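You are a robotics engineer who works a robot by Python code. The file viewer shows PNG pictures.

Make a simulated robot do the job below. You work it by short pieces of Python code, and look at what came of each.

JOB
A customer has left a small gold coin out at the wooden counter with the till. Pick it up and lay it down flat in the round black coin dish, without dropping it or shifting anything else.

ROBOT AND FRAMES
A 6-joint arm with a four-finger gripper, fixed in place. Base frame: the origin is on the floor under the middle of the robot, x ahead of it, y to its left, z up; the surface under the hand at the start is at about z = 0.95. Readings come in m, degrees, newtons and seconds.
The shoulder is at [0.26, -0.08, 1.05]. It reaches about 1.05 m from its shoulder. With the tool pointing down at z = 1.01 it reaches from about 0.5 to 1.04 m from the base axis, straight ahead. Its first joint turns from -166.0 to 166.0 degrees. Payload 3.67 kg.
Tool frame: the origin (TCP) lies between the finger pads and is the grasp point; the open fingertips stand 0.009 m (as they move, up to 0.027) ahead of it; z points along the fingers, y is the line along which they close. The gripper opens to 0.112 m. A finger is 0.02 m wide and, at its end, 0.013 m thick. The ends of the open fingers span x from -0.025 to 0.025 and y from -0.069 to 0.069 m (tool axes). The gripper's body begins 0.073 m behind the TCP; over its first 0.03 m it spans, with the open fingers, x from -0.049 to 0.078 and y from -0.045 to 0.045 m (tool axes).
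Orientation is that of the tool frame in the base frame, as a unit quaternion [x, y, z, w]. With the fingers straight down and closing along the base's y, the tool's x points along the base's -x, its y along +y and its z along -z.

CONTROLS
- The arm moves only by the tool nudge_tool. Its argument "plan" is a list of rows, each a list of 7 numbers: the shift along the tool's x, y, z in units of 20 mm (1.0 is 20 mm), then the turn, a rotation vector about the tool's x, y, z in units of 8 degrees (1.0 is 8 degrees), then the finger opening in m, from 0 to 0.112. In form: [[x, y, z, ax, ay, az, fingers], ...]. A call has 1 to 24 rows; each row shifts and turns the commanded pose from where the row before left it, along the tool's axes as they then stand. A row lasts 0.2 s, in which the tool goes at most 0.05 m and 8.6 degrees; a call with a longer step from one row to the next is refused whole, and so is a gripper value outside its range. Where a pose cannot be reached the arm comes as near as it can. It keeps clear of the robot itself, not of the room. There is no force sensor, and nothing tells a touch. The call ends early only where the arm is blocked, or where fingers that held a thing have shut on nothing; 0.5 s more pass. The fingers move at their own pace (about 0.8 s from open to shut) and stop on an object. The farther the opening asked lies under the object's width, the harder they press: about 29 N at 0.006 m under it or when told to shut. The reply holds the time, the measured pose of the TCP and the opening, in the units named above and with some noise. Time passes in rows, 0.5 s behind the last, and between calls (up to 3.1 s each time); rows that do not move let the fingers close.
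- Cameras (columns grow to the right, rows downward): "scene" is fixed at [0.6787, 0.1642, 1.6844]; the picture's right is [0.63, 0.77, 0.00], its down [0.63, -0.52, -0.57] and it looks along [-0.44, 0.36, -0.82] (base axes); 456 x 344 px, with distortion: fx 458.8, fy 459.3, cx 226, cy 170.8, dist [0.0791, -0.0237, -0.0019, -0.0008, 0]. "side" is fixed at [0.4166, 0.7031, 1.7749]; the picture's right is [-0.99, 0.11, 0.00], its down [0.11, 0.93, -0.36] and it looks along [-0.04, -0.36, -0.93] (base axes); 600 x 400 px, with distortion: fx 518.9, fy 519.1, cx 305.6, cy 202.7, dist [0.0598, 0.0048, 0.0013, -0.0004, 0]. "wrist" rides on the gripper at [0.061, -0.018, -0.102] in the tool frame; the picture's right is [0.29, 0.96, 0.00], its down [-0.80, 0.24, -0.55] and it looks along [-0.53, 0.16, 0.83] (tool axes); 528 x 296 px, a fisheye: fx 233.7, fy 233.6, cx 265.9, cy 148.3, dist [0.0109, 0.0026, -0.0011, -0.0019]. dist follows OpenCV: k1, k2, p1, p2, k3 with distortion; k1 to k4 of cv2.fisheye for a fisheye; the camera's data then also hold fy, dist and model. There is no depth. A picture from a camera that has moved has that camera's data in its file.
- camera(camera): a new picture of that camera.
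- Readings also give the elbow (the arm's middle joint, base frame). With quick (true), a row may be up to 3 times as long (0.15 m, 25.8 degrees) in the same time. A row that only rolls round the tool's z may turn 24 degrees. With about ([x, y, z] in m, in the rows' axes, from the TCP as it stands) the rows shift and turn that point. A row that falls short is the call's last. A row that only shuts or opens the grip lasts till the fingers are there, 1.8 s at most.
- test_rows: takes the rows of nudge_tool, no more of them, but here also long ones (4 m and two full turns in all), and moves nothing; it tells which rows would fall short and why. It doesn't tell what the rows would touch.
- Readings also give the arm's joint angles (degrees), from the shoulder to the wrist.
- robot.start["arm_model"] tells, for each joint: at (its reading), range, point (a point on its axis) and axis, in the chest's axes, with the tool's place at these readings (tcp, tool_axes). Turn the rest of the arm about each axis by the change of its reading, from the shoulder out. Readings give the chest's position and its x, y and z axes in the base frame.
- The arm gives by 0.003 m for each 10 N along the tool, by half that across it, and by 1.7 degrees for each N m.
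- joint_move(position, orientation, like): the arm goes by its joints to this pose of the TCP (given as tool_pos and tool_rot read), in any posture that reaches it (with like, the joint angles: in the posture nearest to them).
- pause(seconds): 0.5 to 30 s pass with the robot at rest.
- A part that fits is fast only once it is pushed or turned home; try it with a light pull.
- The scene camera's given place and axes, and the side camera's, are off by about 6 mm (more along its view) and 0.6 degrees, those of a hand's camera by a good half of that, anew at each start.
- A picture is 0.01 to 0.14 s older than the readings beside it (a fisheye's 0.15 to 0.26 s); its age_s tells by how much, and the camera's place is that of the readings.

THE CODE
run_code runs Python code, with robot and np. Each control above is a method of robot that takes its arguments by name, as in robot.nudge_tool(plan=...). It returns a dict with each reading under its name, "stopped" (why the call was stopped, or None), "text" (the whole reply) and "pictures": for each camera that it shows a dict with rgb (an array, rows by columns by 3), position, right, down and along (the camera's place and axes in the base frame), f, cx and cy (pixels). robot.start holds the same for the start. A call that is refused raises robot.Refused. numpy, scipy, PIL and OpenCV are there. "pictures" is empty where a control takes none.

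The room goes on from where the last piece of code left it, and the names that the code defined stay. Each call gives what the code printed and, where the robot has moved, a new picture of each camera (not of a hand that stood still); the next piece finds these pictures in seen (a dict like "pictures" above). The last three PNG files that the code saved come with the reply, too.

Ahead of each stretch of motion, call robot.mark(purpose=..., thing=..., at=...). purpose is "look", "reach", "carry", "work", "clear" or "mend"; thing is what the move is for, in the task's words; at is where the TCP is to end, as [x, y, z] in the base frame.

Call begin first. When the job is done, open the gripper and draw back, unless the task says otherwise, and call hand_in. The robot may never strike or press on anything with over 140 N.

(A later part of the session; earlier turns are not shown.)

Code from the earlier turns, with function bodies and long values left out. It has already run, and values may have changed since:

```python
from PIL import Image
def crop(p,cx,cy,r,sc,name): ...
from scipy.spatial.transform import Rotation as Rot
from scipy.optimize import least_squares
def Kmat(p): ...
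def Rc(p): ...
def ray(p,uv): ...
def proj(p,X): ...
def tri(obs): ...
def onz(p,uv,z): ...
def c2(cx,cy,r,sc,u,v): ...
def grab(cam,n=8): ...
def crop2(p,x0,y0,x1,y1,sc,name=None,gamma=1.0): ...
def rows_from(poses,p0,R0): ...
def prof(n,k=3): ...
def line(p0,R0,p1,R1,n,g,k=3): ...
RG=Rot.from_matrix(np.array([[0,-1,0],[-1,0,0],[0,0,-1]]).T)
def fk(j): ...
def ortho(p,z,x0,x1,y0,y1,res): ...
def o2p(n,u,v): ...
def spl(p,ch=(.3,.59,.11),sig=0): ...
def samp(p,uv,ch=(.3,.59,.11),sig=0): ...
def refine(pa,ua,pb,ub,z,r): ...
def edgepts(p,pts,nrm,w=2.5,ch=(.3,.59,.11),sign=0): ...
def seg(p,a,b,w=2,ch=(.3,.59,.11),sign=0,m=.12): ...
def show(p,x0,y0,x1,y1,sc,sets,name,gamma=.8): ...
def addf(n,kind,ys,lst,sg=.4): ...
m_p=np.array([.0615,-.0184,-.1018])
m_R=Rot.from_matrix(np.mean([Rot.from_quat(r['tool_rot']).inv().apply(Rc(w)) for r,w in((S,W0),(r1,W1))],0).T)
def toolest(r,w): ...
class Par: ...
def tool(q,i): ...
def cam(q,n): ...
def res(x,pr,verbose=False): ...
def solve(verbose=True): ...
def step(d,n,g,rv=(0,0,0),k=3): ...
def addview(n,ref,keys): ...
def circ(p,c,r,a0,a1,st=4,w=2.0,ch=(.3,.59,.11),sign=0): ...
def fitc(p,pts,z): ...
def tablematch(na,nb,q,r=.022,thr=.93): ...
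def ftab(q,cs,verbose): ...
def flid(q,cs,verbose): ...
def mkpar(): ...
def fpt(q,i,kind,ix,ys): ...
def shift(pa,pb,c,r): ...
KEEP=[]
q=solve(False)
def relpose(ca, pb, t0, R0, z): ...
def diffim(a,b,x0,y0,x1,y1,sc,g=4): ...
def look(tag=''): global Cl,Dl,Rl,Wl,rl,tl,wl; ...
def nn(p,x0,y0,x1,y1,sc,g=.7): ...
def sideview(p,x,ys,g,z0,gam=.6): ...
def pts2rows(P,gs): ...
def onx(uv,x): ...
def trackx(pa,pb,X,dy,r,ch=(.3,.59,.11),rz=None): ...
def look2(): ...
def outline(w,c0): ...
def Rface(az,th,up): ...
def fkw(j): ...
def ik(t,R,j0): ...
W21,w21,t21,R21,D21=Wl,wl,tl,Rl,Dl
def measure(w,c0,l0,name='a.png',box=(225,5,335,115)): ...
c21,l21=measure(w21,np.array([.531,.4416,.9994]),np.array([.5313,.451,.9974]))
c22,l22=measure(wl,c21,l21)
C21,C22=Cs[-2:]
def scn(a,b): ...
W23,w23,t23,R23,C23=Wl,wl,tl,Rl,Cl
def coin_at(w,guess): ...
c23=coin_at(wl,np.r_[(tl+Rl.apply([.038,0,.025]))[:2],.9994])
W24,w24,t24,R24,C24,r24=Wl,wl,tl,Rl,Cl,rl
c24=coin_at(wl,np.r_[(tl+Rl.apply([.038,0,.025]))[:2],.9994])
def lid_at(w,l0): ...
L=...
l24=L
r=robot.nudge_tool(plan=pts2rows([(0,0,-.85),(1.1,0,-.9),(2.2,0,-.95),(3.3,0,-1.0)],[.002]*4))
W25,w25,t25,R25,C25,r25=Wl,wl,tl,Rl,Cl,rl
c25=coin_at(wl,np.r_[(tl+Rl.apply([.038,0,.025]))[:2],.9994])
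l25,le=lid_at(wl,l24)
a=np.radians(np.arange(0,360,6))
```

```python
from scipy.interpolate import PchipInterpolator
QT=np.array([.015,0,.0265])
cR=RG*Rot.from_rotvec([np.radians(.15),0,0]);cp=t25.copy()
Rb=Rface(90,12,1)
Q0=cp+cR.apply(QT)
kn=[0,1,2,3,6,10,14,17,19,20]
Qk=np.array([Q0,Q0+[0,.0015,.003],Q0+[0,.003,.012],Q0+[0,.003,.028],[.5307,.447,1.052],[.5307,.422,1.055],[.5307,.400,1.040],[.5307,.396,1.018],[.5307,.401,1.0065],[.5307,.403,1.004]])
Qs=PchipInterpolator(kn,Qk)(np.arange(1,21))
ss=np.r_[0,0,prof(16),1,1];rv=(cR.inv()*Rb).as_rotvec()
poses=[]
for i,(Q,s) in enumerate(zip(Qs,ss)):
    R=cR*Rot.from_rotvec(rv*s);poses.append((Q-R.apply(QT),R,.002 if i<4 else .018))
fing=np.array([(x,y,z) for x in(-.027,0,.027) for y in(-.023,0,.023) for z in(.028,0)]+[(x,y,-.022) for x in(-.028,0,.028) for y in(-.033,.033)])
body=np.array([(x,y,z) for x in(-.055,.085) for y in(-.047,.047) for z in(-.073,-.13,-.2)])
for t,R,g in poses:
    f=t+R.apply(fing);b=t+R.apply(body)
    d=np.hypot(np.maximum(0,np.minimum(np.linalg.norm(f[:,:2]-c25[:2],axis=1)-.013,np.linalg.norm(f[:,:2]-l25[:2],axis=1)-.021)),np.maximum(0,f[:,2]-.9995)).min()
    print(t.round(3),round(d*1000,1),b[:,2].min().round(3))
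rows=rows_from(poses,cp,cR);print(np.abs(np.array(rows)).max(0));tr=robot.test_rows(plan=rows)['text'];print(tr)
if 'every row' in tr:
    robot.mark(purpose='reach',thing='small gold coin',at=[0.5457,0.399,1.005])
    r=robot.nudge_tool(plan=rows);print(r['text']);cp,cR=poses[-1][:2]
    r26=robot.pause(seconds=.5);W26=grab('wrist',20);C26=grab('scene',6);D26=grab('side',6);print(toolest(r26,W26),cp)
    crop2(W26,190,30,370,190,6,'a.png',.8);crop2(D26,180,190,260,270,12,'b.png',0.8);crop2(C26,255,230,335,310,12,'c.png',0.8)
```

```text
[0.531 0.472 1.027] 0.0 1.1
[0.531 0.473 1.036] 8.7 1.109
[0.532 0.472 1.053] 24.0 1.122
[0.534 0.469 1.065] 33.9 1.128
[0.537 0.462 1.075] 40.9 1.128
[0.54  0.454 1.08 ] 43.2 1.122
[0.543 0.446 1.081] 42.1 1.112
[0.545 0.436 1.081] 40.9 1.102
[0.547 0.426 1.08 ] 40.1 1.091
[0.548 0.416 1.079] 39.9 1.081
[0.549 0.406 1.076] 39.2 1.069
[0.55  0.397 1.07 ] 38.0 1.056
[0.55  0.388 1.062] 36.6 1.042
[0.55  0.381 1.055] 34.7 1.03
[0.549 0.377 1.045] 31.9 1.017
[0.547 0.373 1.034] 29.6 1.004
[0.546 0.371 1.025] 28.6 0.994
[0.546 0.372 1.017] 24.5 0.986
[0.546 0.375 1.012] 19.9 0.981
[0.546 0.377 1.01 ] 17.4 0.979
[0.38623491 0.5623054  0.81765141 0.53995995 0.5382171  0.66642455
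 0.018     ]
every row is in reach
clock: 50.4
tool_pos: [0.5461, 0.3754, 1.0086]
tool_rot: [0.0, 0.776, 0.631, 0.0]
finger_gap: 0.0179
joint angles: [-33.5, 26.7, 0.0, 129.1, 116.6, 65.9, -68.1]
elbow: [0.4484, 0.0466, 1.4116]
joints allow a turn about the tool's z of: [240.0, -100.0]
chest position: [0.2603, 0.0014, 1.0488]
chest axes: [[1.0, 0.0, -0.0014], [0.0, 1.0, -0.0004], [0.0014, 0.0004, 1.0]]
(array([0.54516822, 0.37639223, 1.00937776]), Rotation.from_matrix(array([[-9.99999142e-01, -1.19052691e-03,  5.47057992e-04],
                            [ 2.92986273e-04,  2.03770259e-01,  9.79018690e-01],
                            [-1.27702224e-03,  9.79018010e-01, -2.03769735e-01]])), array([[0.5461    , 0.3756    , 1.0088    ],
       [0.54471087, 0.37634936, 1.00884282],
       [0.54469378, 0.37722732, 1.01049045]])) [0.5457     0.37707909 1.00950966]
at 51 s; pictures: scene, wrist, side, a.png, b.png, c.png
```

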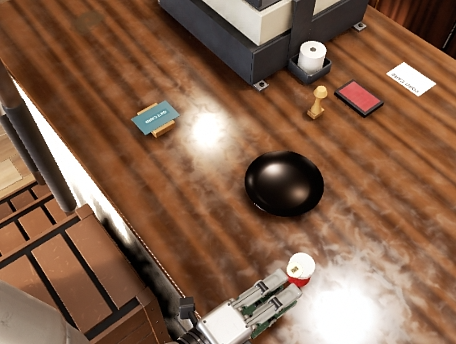

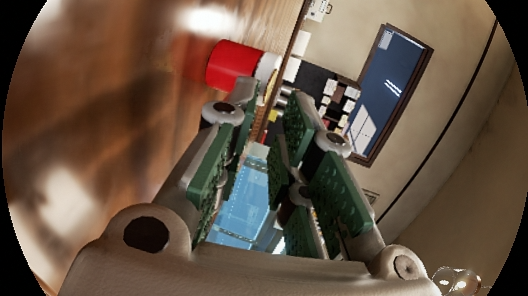

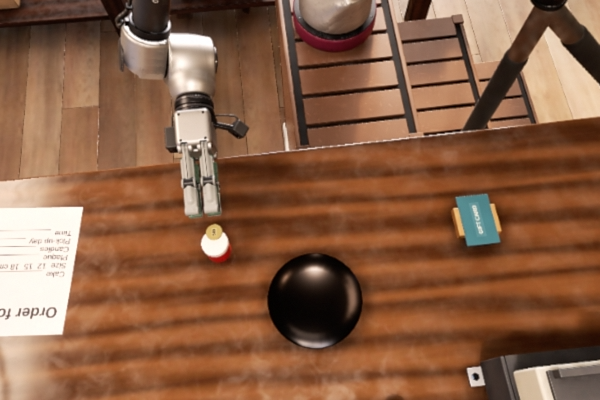

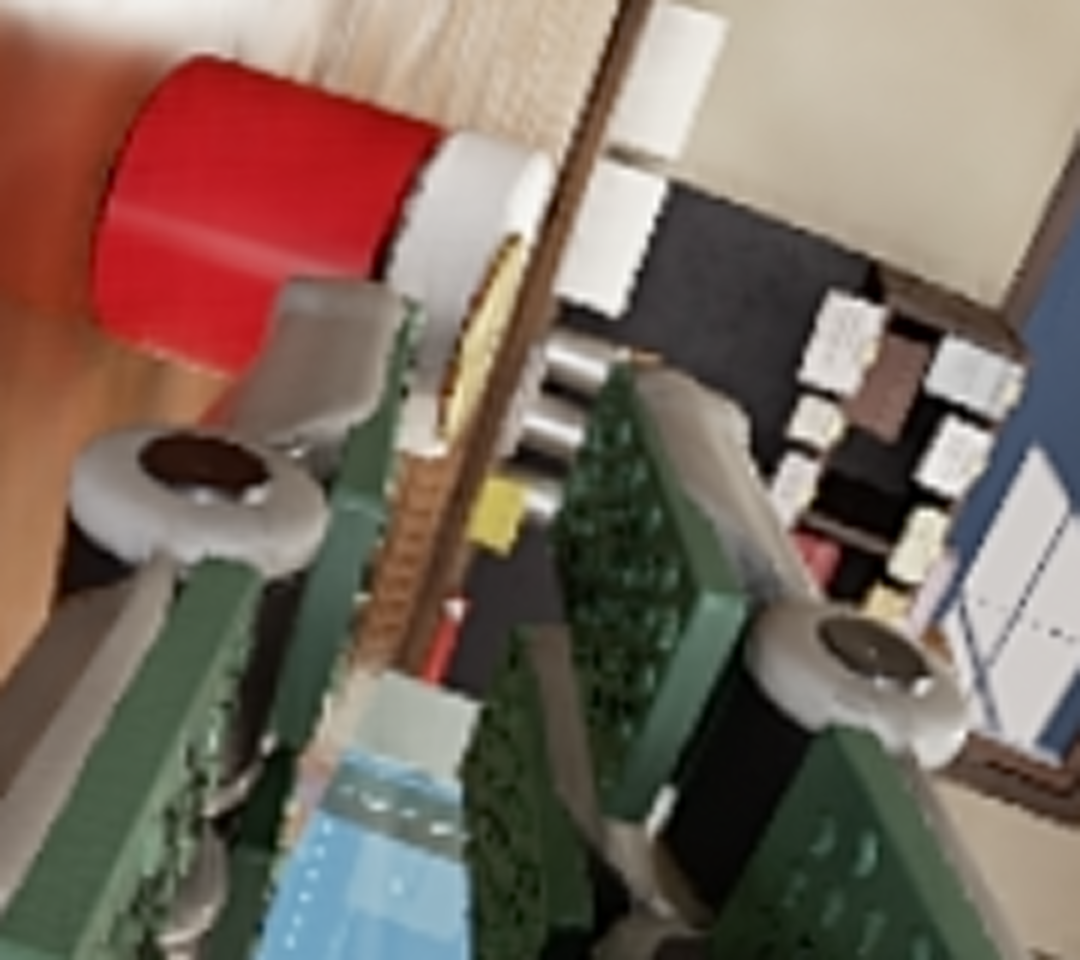

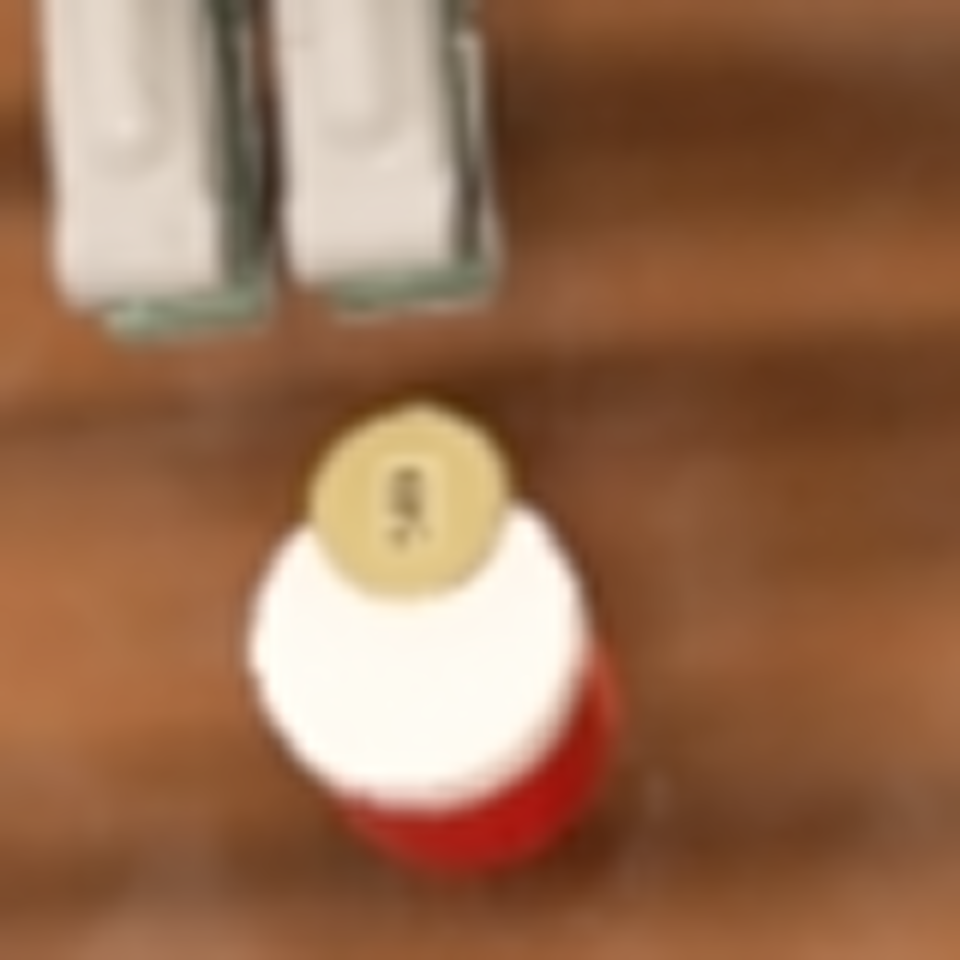

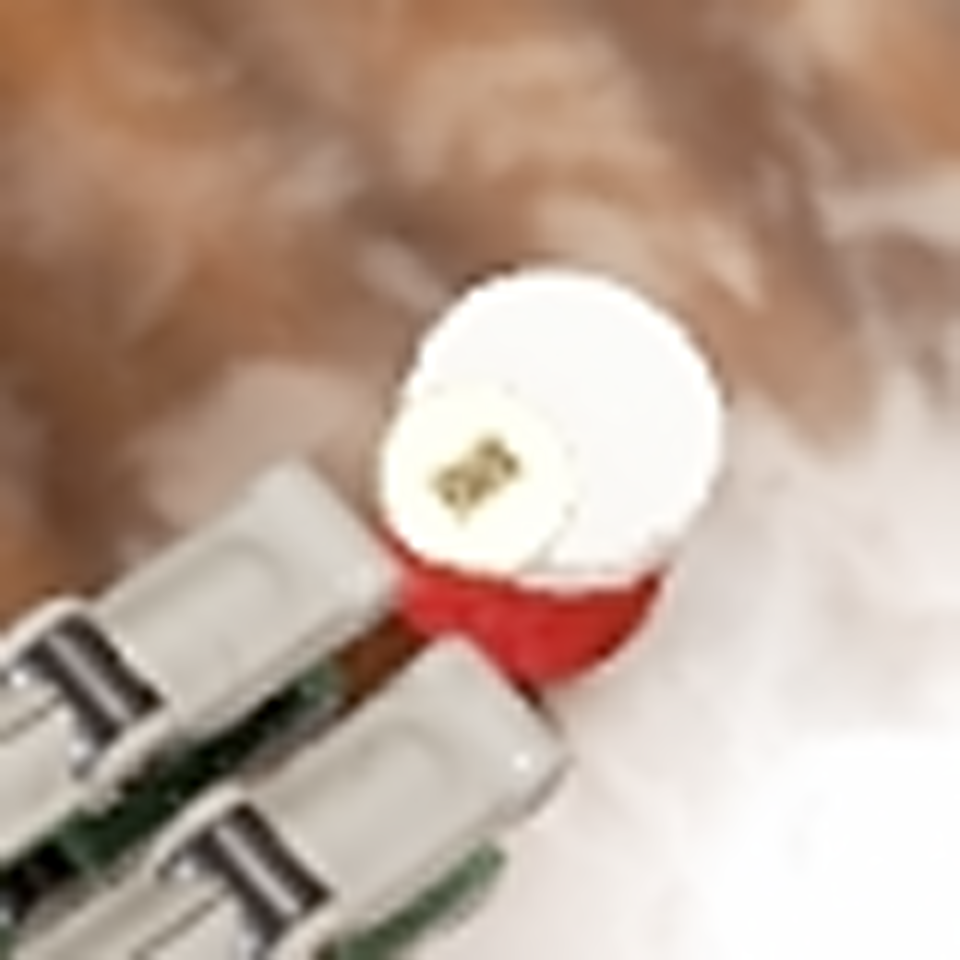

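```python
cD,cC=cam(q,'D0'),cam(q,'C0')
cw,e=tri([(cD,np.array([213.7,231.4])),(cC,np.array([294.3,269.3]))]);print(cw,e,c25)
t26,R26,_=toolest(r26,W26)
def wcam(p,t,R):
    p=dict(p);p['position']=t+R.apply(m_p+q['Wp']);p['right'],p['down'],p['along']=(R*m_R*Rot.from_rotvec(q['Wr'])).as_matrix().T;return p
def ztip(g): return -.0774+np.sqrt(.05585**2-(.0282-.0132-g/2)**2)+.04825
print([round(ztip(g)*1000,2) for g in(.03,.018,.012,.006,.002,0,-.0019)])
lo=np.array([(x,-.0094,ztip(.018)) for x in(.0247,.0051,-.0051,-.0247)])
ob=np.array([(220.9,214.5),(207.6,216.3),(201.8,216.3),(188.7,218.0)])
def f(v): return np.r_[(proj(cD,t26+v+R26.apply(lo))-ob).ravel()/.6,(proj(wcam(W26,t26+v,R26),c25)-[271,85.7])/.5,v/.001]
s=least_squares(f,np.zeros(3),x_scale=.001);print(s.x*1000,s.fun.round(1));t26=t26+s.x;w26=wcam(W26,t26,R26)
print('Q',t26+R26.apply(QT))
a=np.radians(np.arange(0,360,6));ring=np.c_[np.cos(a),np.sin(a),0*a]
show(W26,195,30,305,130,10,[proj(w26,c25+.013*ring),proj(w26,l25+.0207*ring),proj(w26,np.r_[l25[:2],.9497]+.0207*ring),proj(w26,np.r_[l25[:2],.987]+.0207*ring)],'a.png')
Image.fromarray(np.hstack([sideview(W26,.0247,-1,.0094,ztip(.018)),sideview(W26,.0247,1,.0094,ztip(.018)),sideview(W26,-.0051,1,.0094,ztip(.018))])).save('b.png')
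```

```text
[0.53078855 0.43168774 0.99952904] [array([-0.11,  0.07]), array([-0.12, -0.05])] [0.53071344 0.43181114 0.9994    ]
[np.float64(26.7), np.float64(26.38), np.float64(25.97), np.float64(25.4), np.float64(24.92), np.float64(24.65), np.float64(24.37)]
[-0.10666544  1.63484718  0.1615022 ] [-2.2 -0.5 -0.3 -1.2 -1.3 -0.1  0.1 -0.7  0.1  1.4 -0.1  1.6  0.2]
Q [0.53007606 0.40397546 1.00412021]
at 51 s; pictures: a.png, b.png
```

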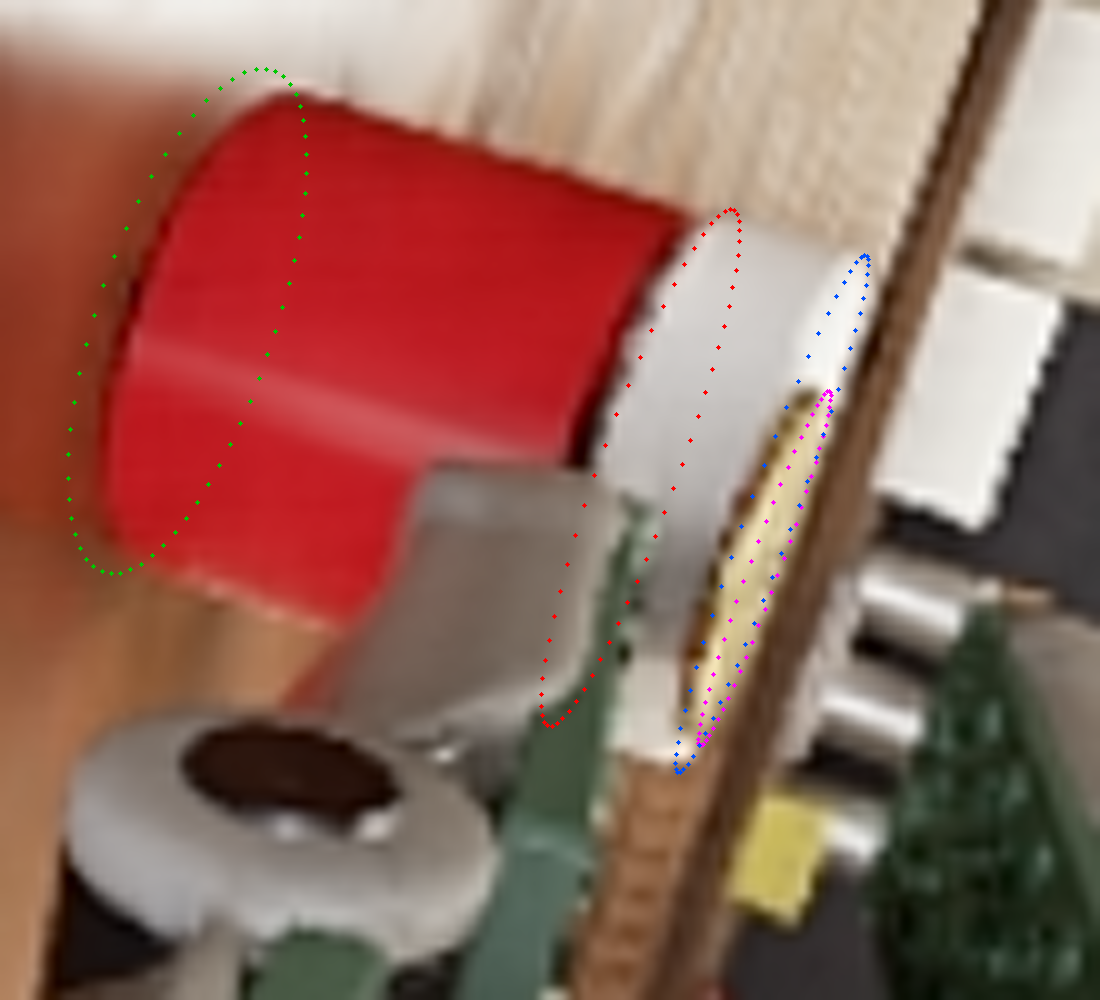

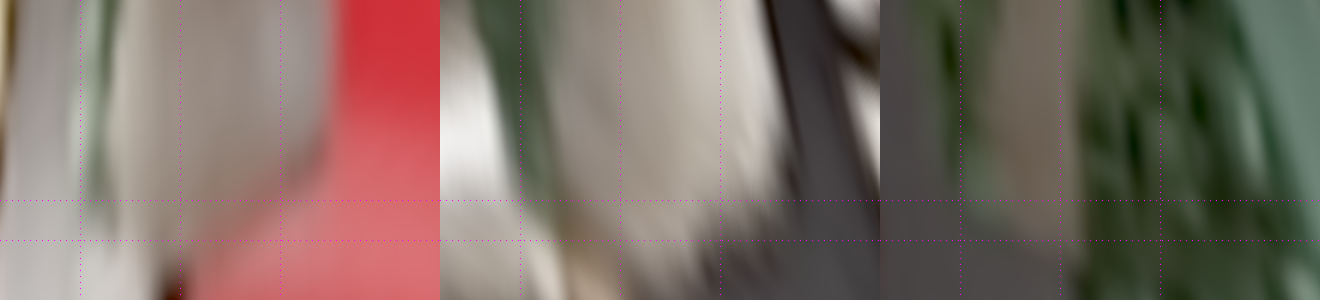

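```python
def go(poses,test=False):
    global cp,cR
    rows=rows_from(poses,cp,cR)
    if test: return robot.test_rows(plan=rows)['text']
    r=robot.nudge_tool(plan=rows);cp,cR=np.array(poses[-1][0]),poses[-1][1];print(r['stopped'],r['clock'],r['finger_gap']);return r
def rest():
    r=robot.pause(seconds=.5);W,C,D=grab('wrist',20),grab('scene',6),grab('side',6);KEEP.extend([W,C,D])
    print({k:r[k] for k in('clock','tool_pos','tool_rot','finger_gap','joint angles')},r['chest axes'][2]);return r,W,C,D
robot.mark(purpose='reach',thing='small gold coin',at=[0.5463,0.400,1.0054])
go(line(cp,cR,cp+[.0006,.0230,-.0041],cR,6,.018))
r27,W27,C27,D27=rest()
t27,R27,_=toolest(r27,W27)
dD=shift(D26,D27,(200,165),14) 
def fitpose(W,t0,R,pts):
    return least_squares(lambda v:np.r_[np.concatenate([(proj(wcam(W,t0+v,R),X)-u)/.5 for X,u in pts]),v/.001],np.zeros(3),x_scale=.001).x+t0
t27=t27+s.x;w27=wcam(W27,t27,R27);print('Q',t27+R27.apply(QT))
show(W27,195,45,315,165,9,[proj(w27,c25+.013*ring),proj(w27,l25+.0207*ring)],'a.png')
crop2(D27,180,190,260,270,12,'b.png',0.8);crop2(C27,255,230,335,310,12,'c.png',0.8)
print('jar',shift(D26,D27,(218,255),7),'coin',shift(D26,D27,(213.7,235),4))
```

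```text
None 52.5 0.0179
{'clock': 53.0, 'tool_pos': [0.5437, 0.3995, 1.0042], 'tool_rot': [0.0, 0.776, 0.631, 0.0], 'finger_gap': 0.0179, 'joint angles': [-36.1, 28.1, 0.0, 127.0, 118.9, 64.6, -68.0]} [0.0014, 0.0005, 1.0]
Q [0.52893614 0.42691783 1.00013231]
jar [0.   0.01] coin [-0.03 -0.32]
at 53 s; pictures: scene, wrist, side, a.png, b.png, c.png
```

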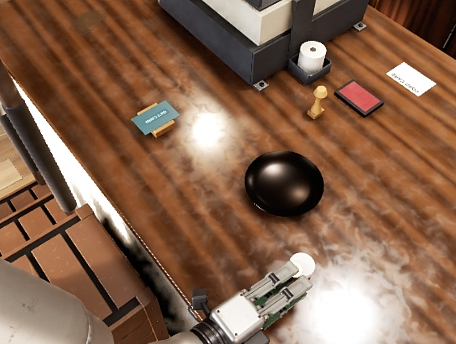

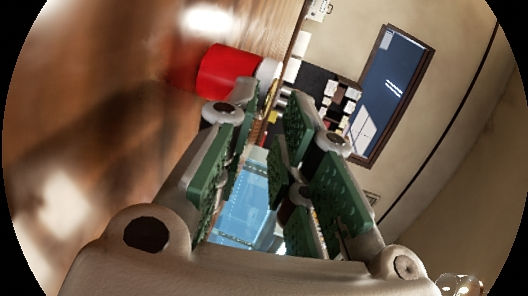

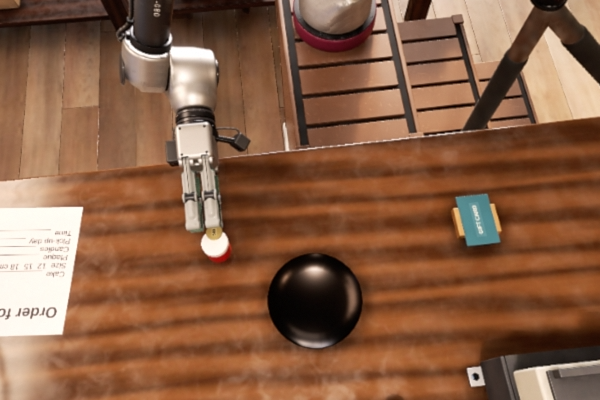

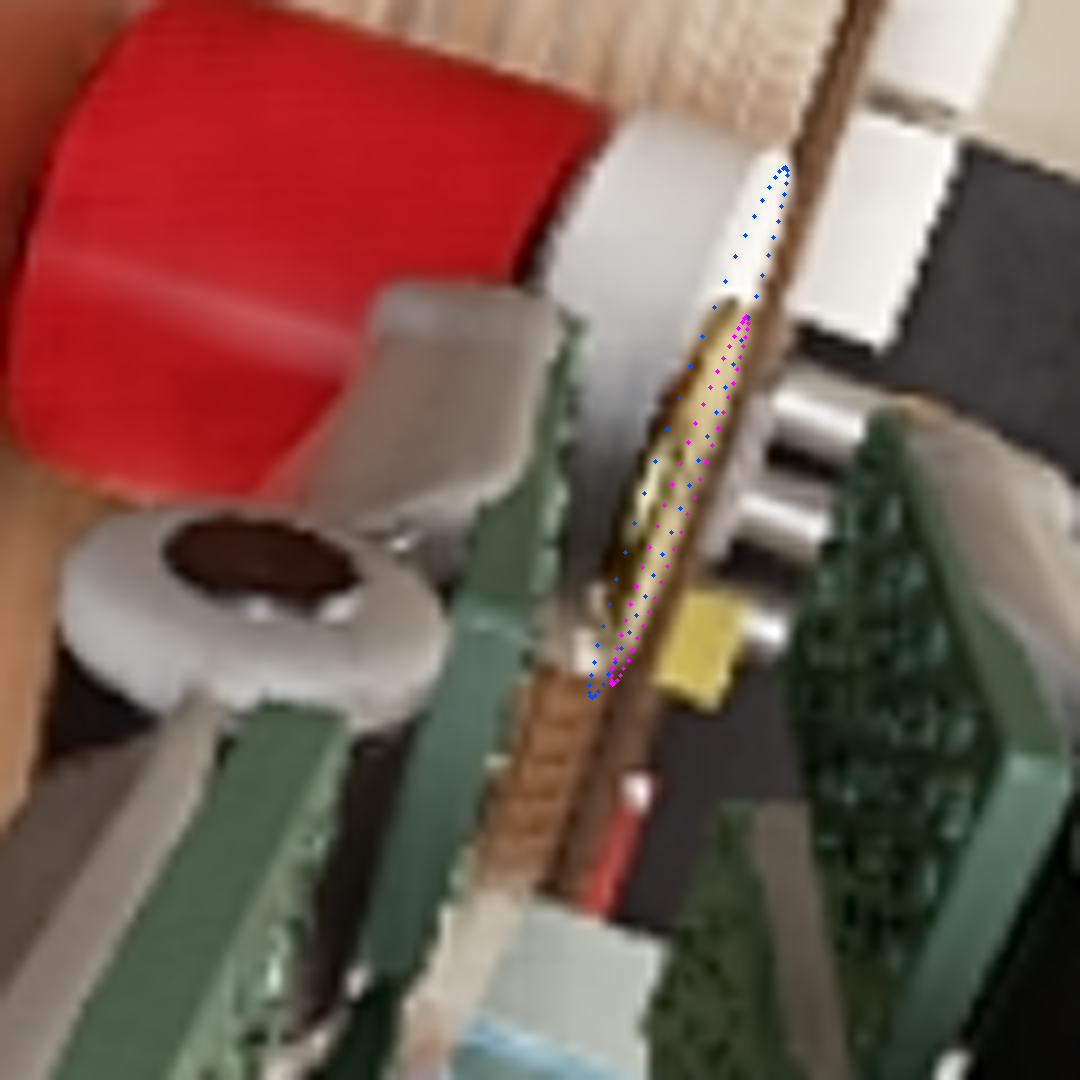

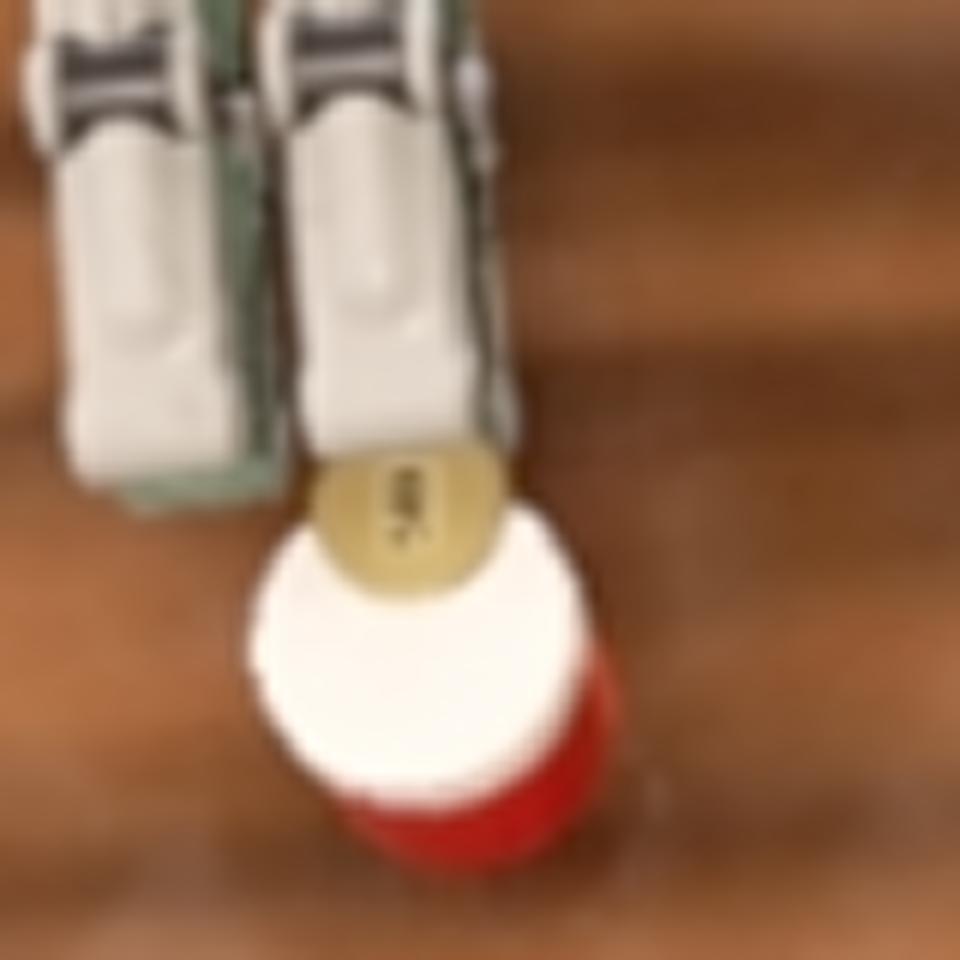

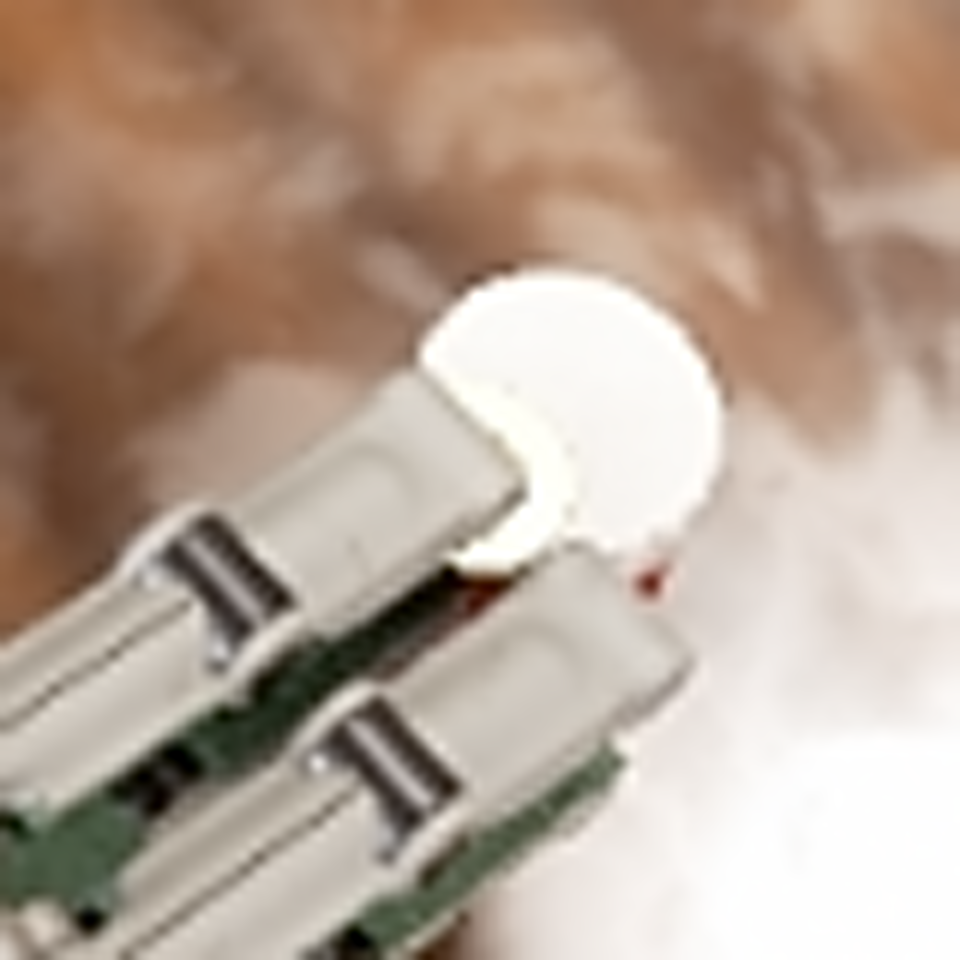

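```python
print(onz(cD,np.array([(180+283/12-.5,190+497/12-.5),(180+125/12-.5,190+515/12-.5)]),.9917))
go([(cp+[.0003,.0005,-.0007],cR,.018),(cp+[.0003,.0005,-.0007],cR,0.)])
r28,W28,C28,D28=rest()
crop2(W28,195,45,315,165,9,'a.png',.8);crop2(D28,180,190,260,270,12,'b.png',0.8);crop2(C28,255,230,335,310,12,'c.png',0.8)
print('jar',shift(D26,D28,(218,255),7),'coin',shift(D27,D28,(213.7,235),4))
```

```text
[[0.54852694 0.42603674 0.9917    ]
 [0.56941069 0.42607149 0.9917    ]]
None 53.8 0.0028
{'clock': 54.3, 'tool_pos': [0.546, 0.4002, 1.0055], 'tool_rot': [0.0, 0.775, 0.631, 0.0], 'finger_gap': 0.0028, 'joint angles': [-36.0, 28.3, 0.0, 126.8, 118.9, 64.8, -67.9]} [0.0014, 0.0005, 1.0]
jar [ 0.02 -0.02] coin [0.06 1.57]
at 54 s; pictures: scene, wrist, side, a.png, b.png, c.png
```

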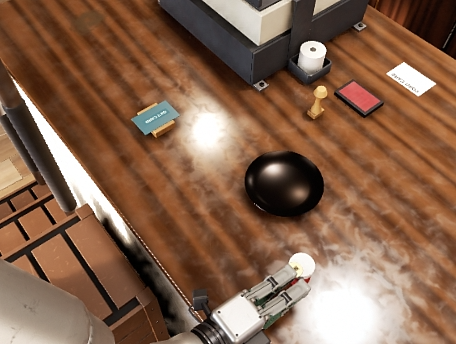

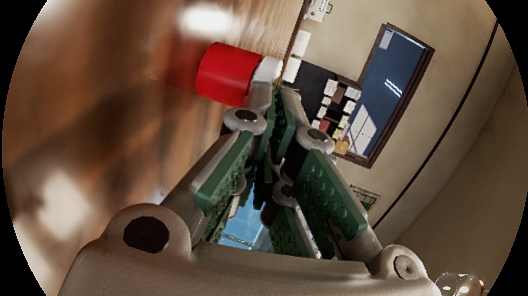

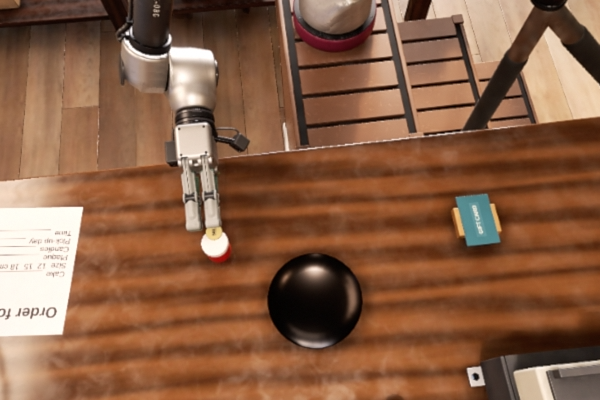

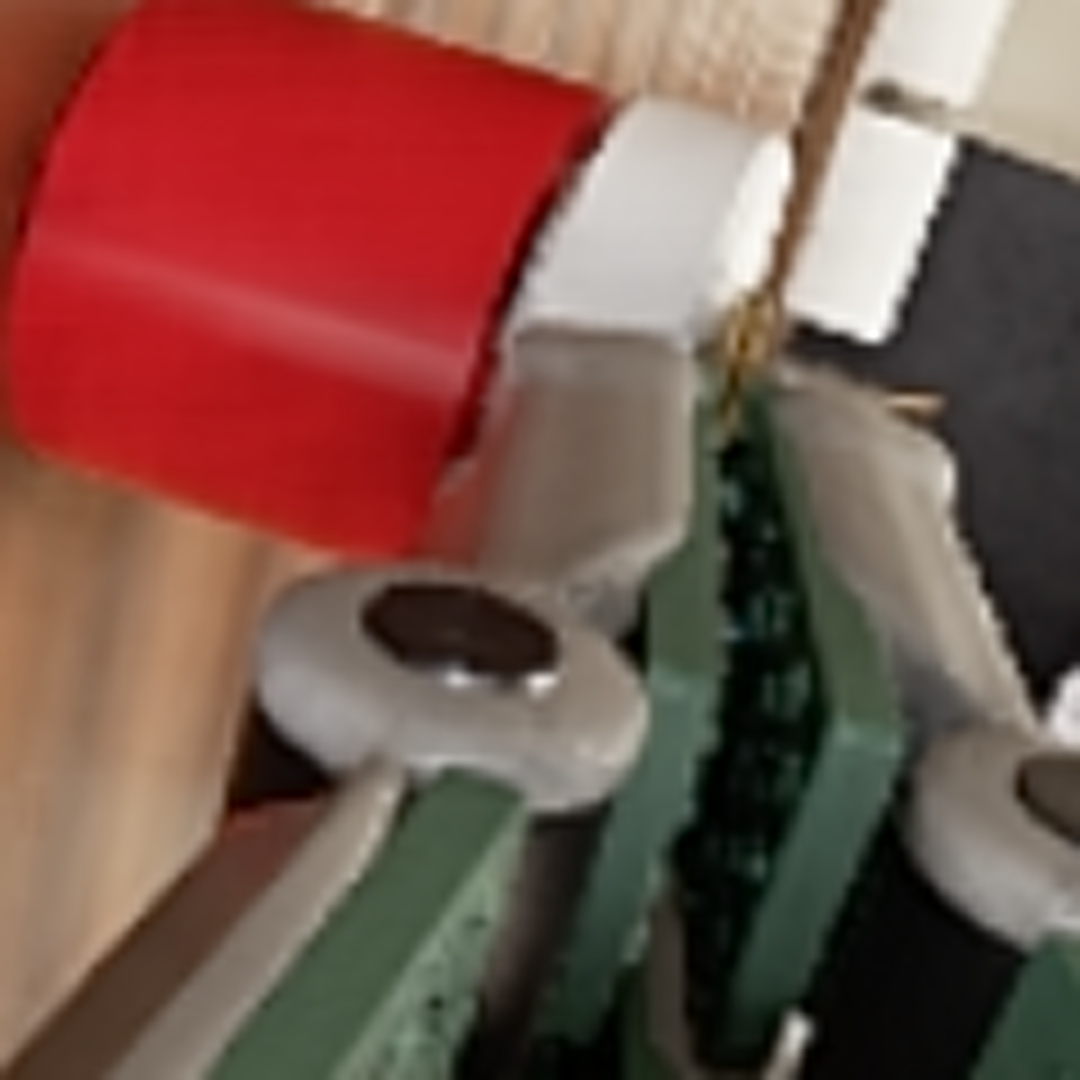

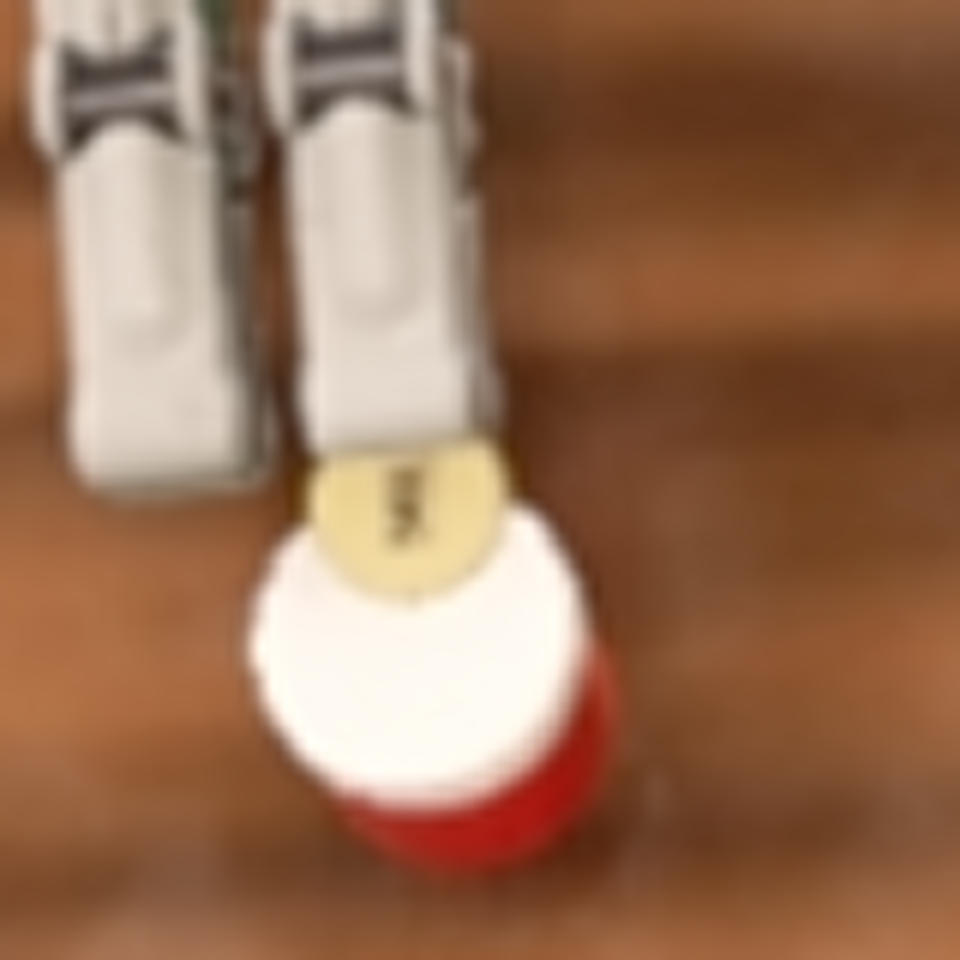

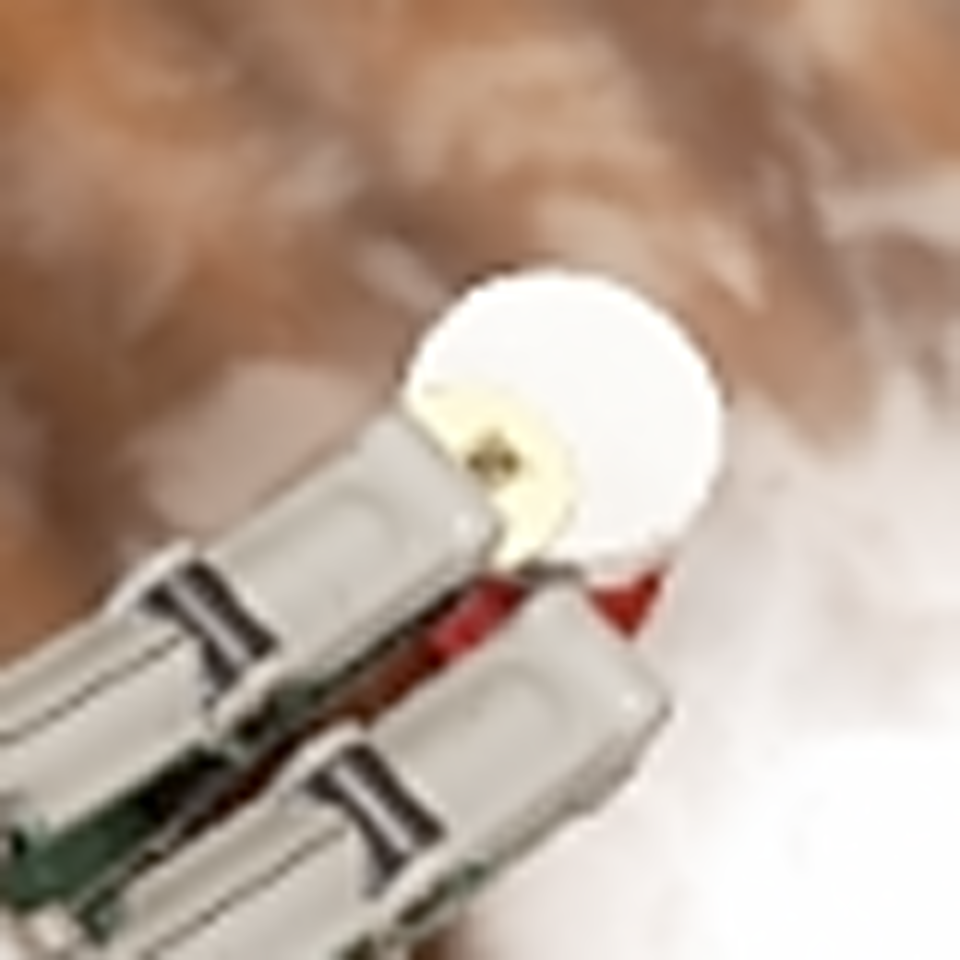

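```python
robot.mark(purpose='carry',thing='small gold coin',at=[0.408,0.540,0.987])
r=go(line(cp,cR,cp+[0,-.0003,.006],cR,3,0.,k=2))
De=grab('side',6);KEEP.append(De)
r29,W29,C29,D29=rest()
crop2(W29,235,55,305,125,14,'a.png',.8);Image.fromarray(np.hstack([crop2(p,190,205,240,265,12,None,0.9) for p in(D28,De,D29)])).save('b.png');crop2(C29,255,230,335,310,12,'c.png',0.8)
print('jar',shift(D26,D29,(218,255),7),'coin',shift(D28,D29,(213.7,234),5),shift(De,D29,(213.7,233),5),'finger',shift(D28,D29,(203,218),8),shift(De,D29,(203,218),8))
```

```text
None 55.4 0.002
{'clock': 55.9, 'tool_pos': [0.5455, 0.4004, 1.011], 'tool_rot': [0.001, 0.777, 0.63, 0.0], 'finger_gap': 0.002, 'joint angles': [-36.0, 27.3, 0.0, 126.8, 118.4, 64.2, -67.0]} [0.0014, 0.0005, 1.0]
jar [ 0.02 -0.57] coin [-0.55 -1.43] [-0.35 -0.27] finger [-0.7  -1.51] [-0.3  -0.16]
at 56 s; pictures: scene, wrist, side, a.png, b.png, c.png
```

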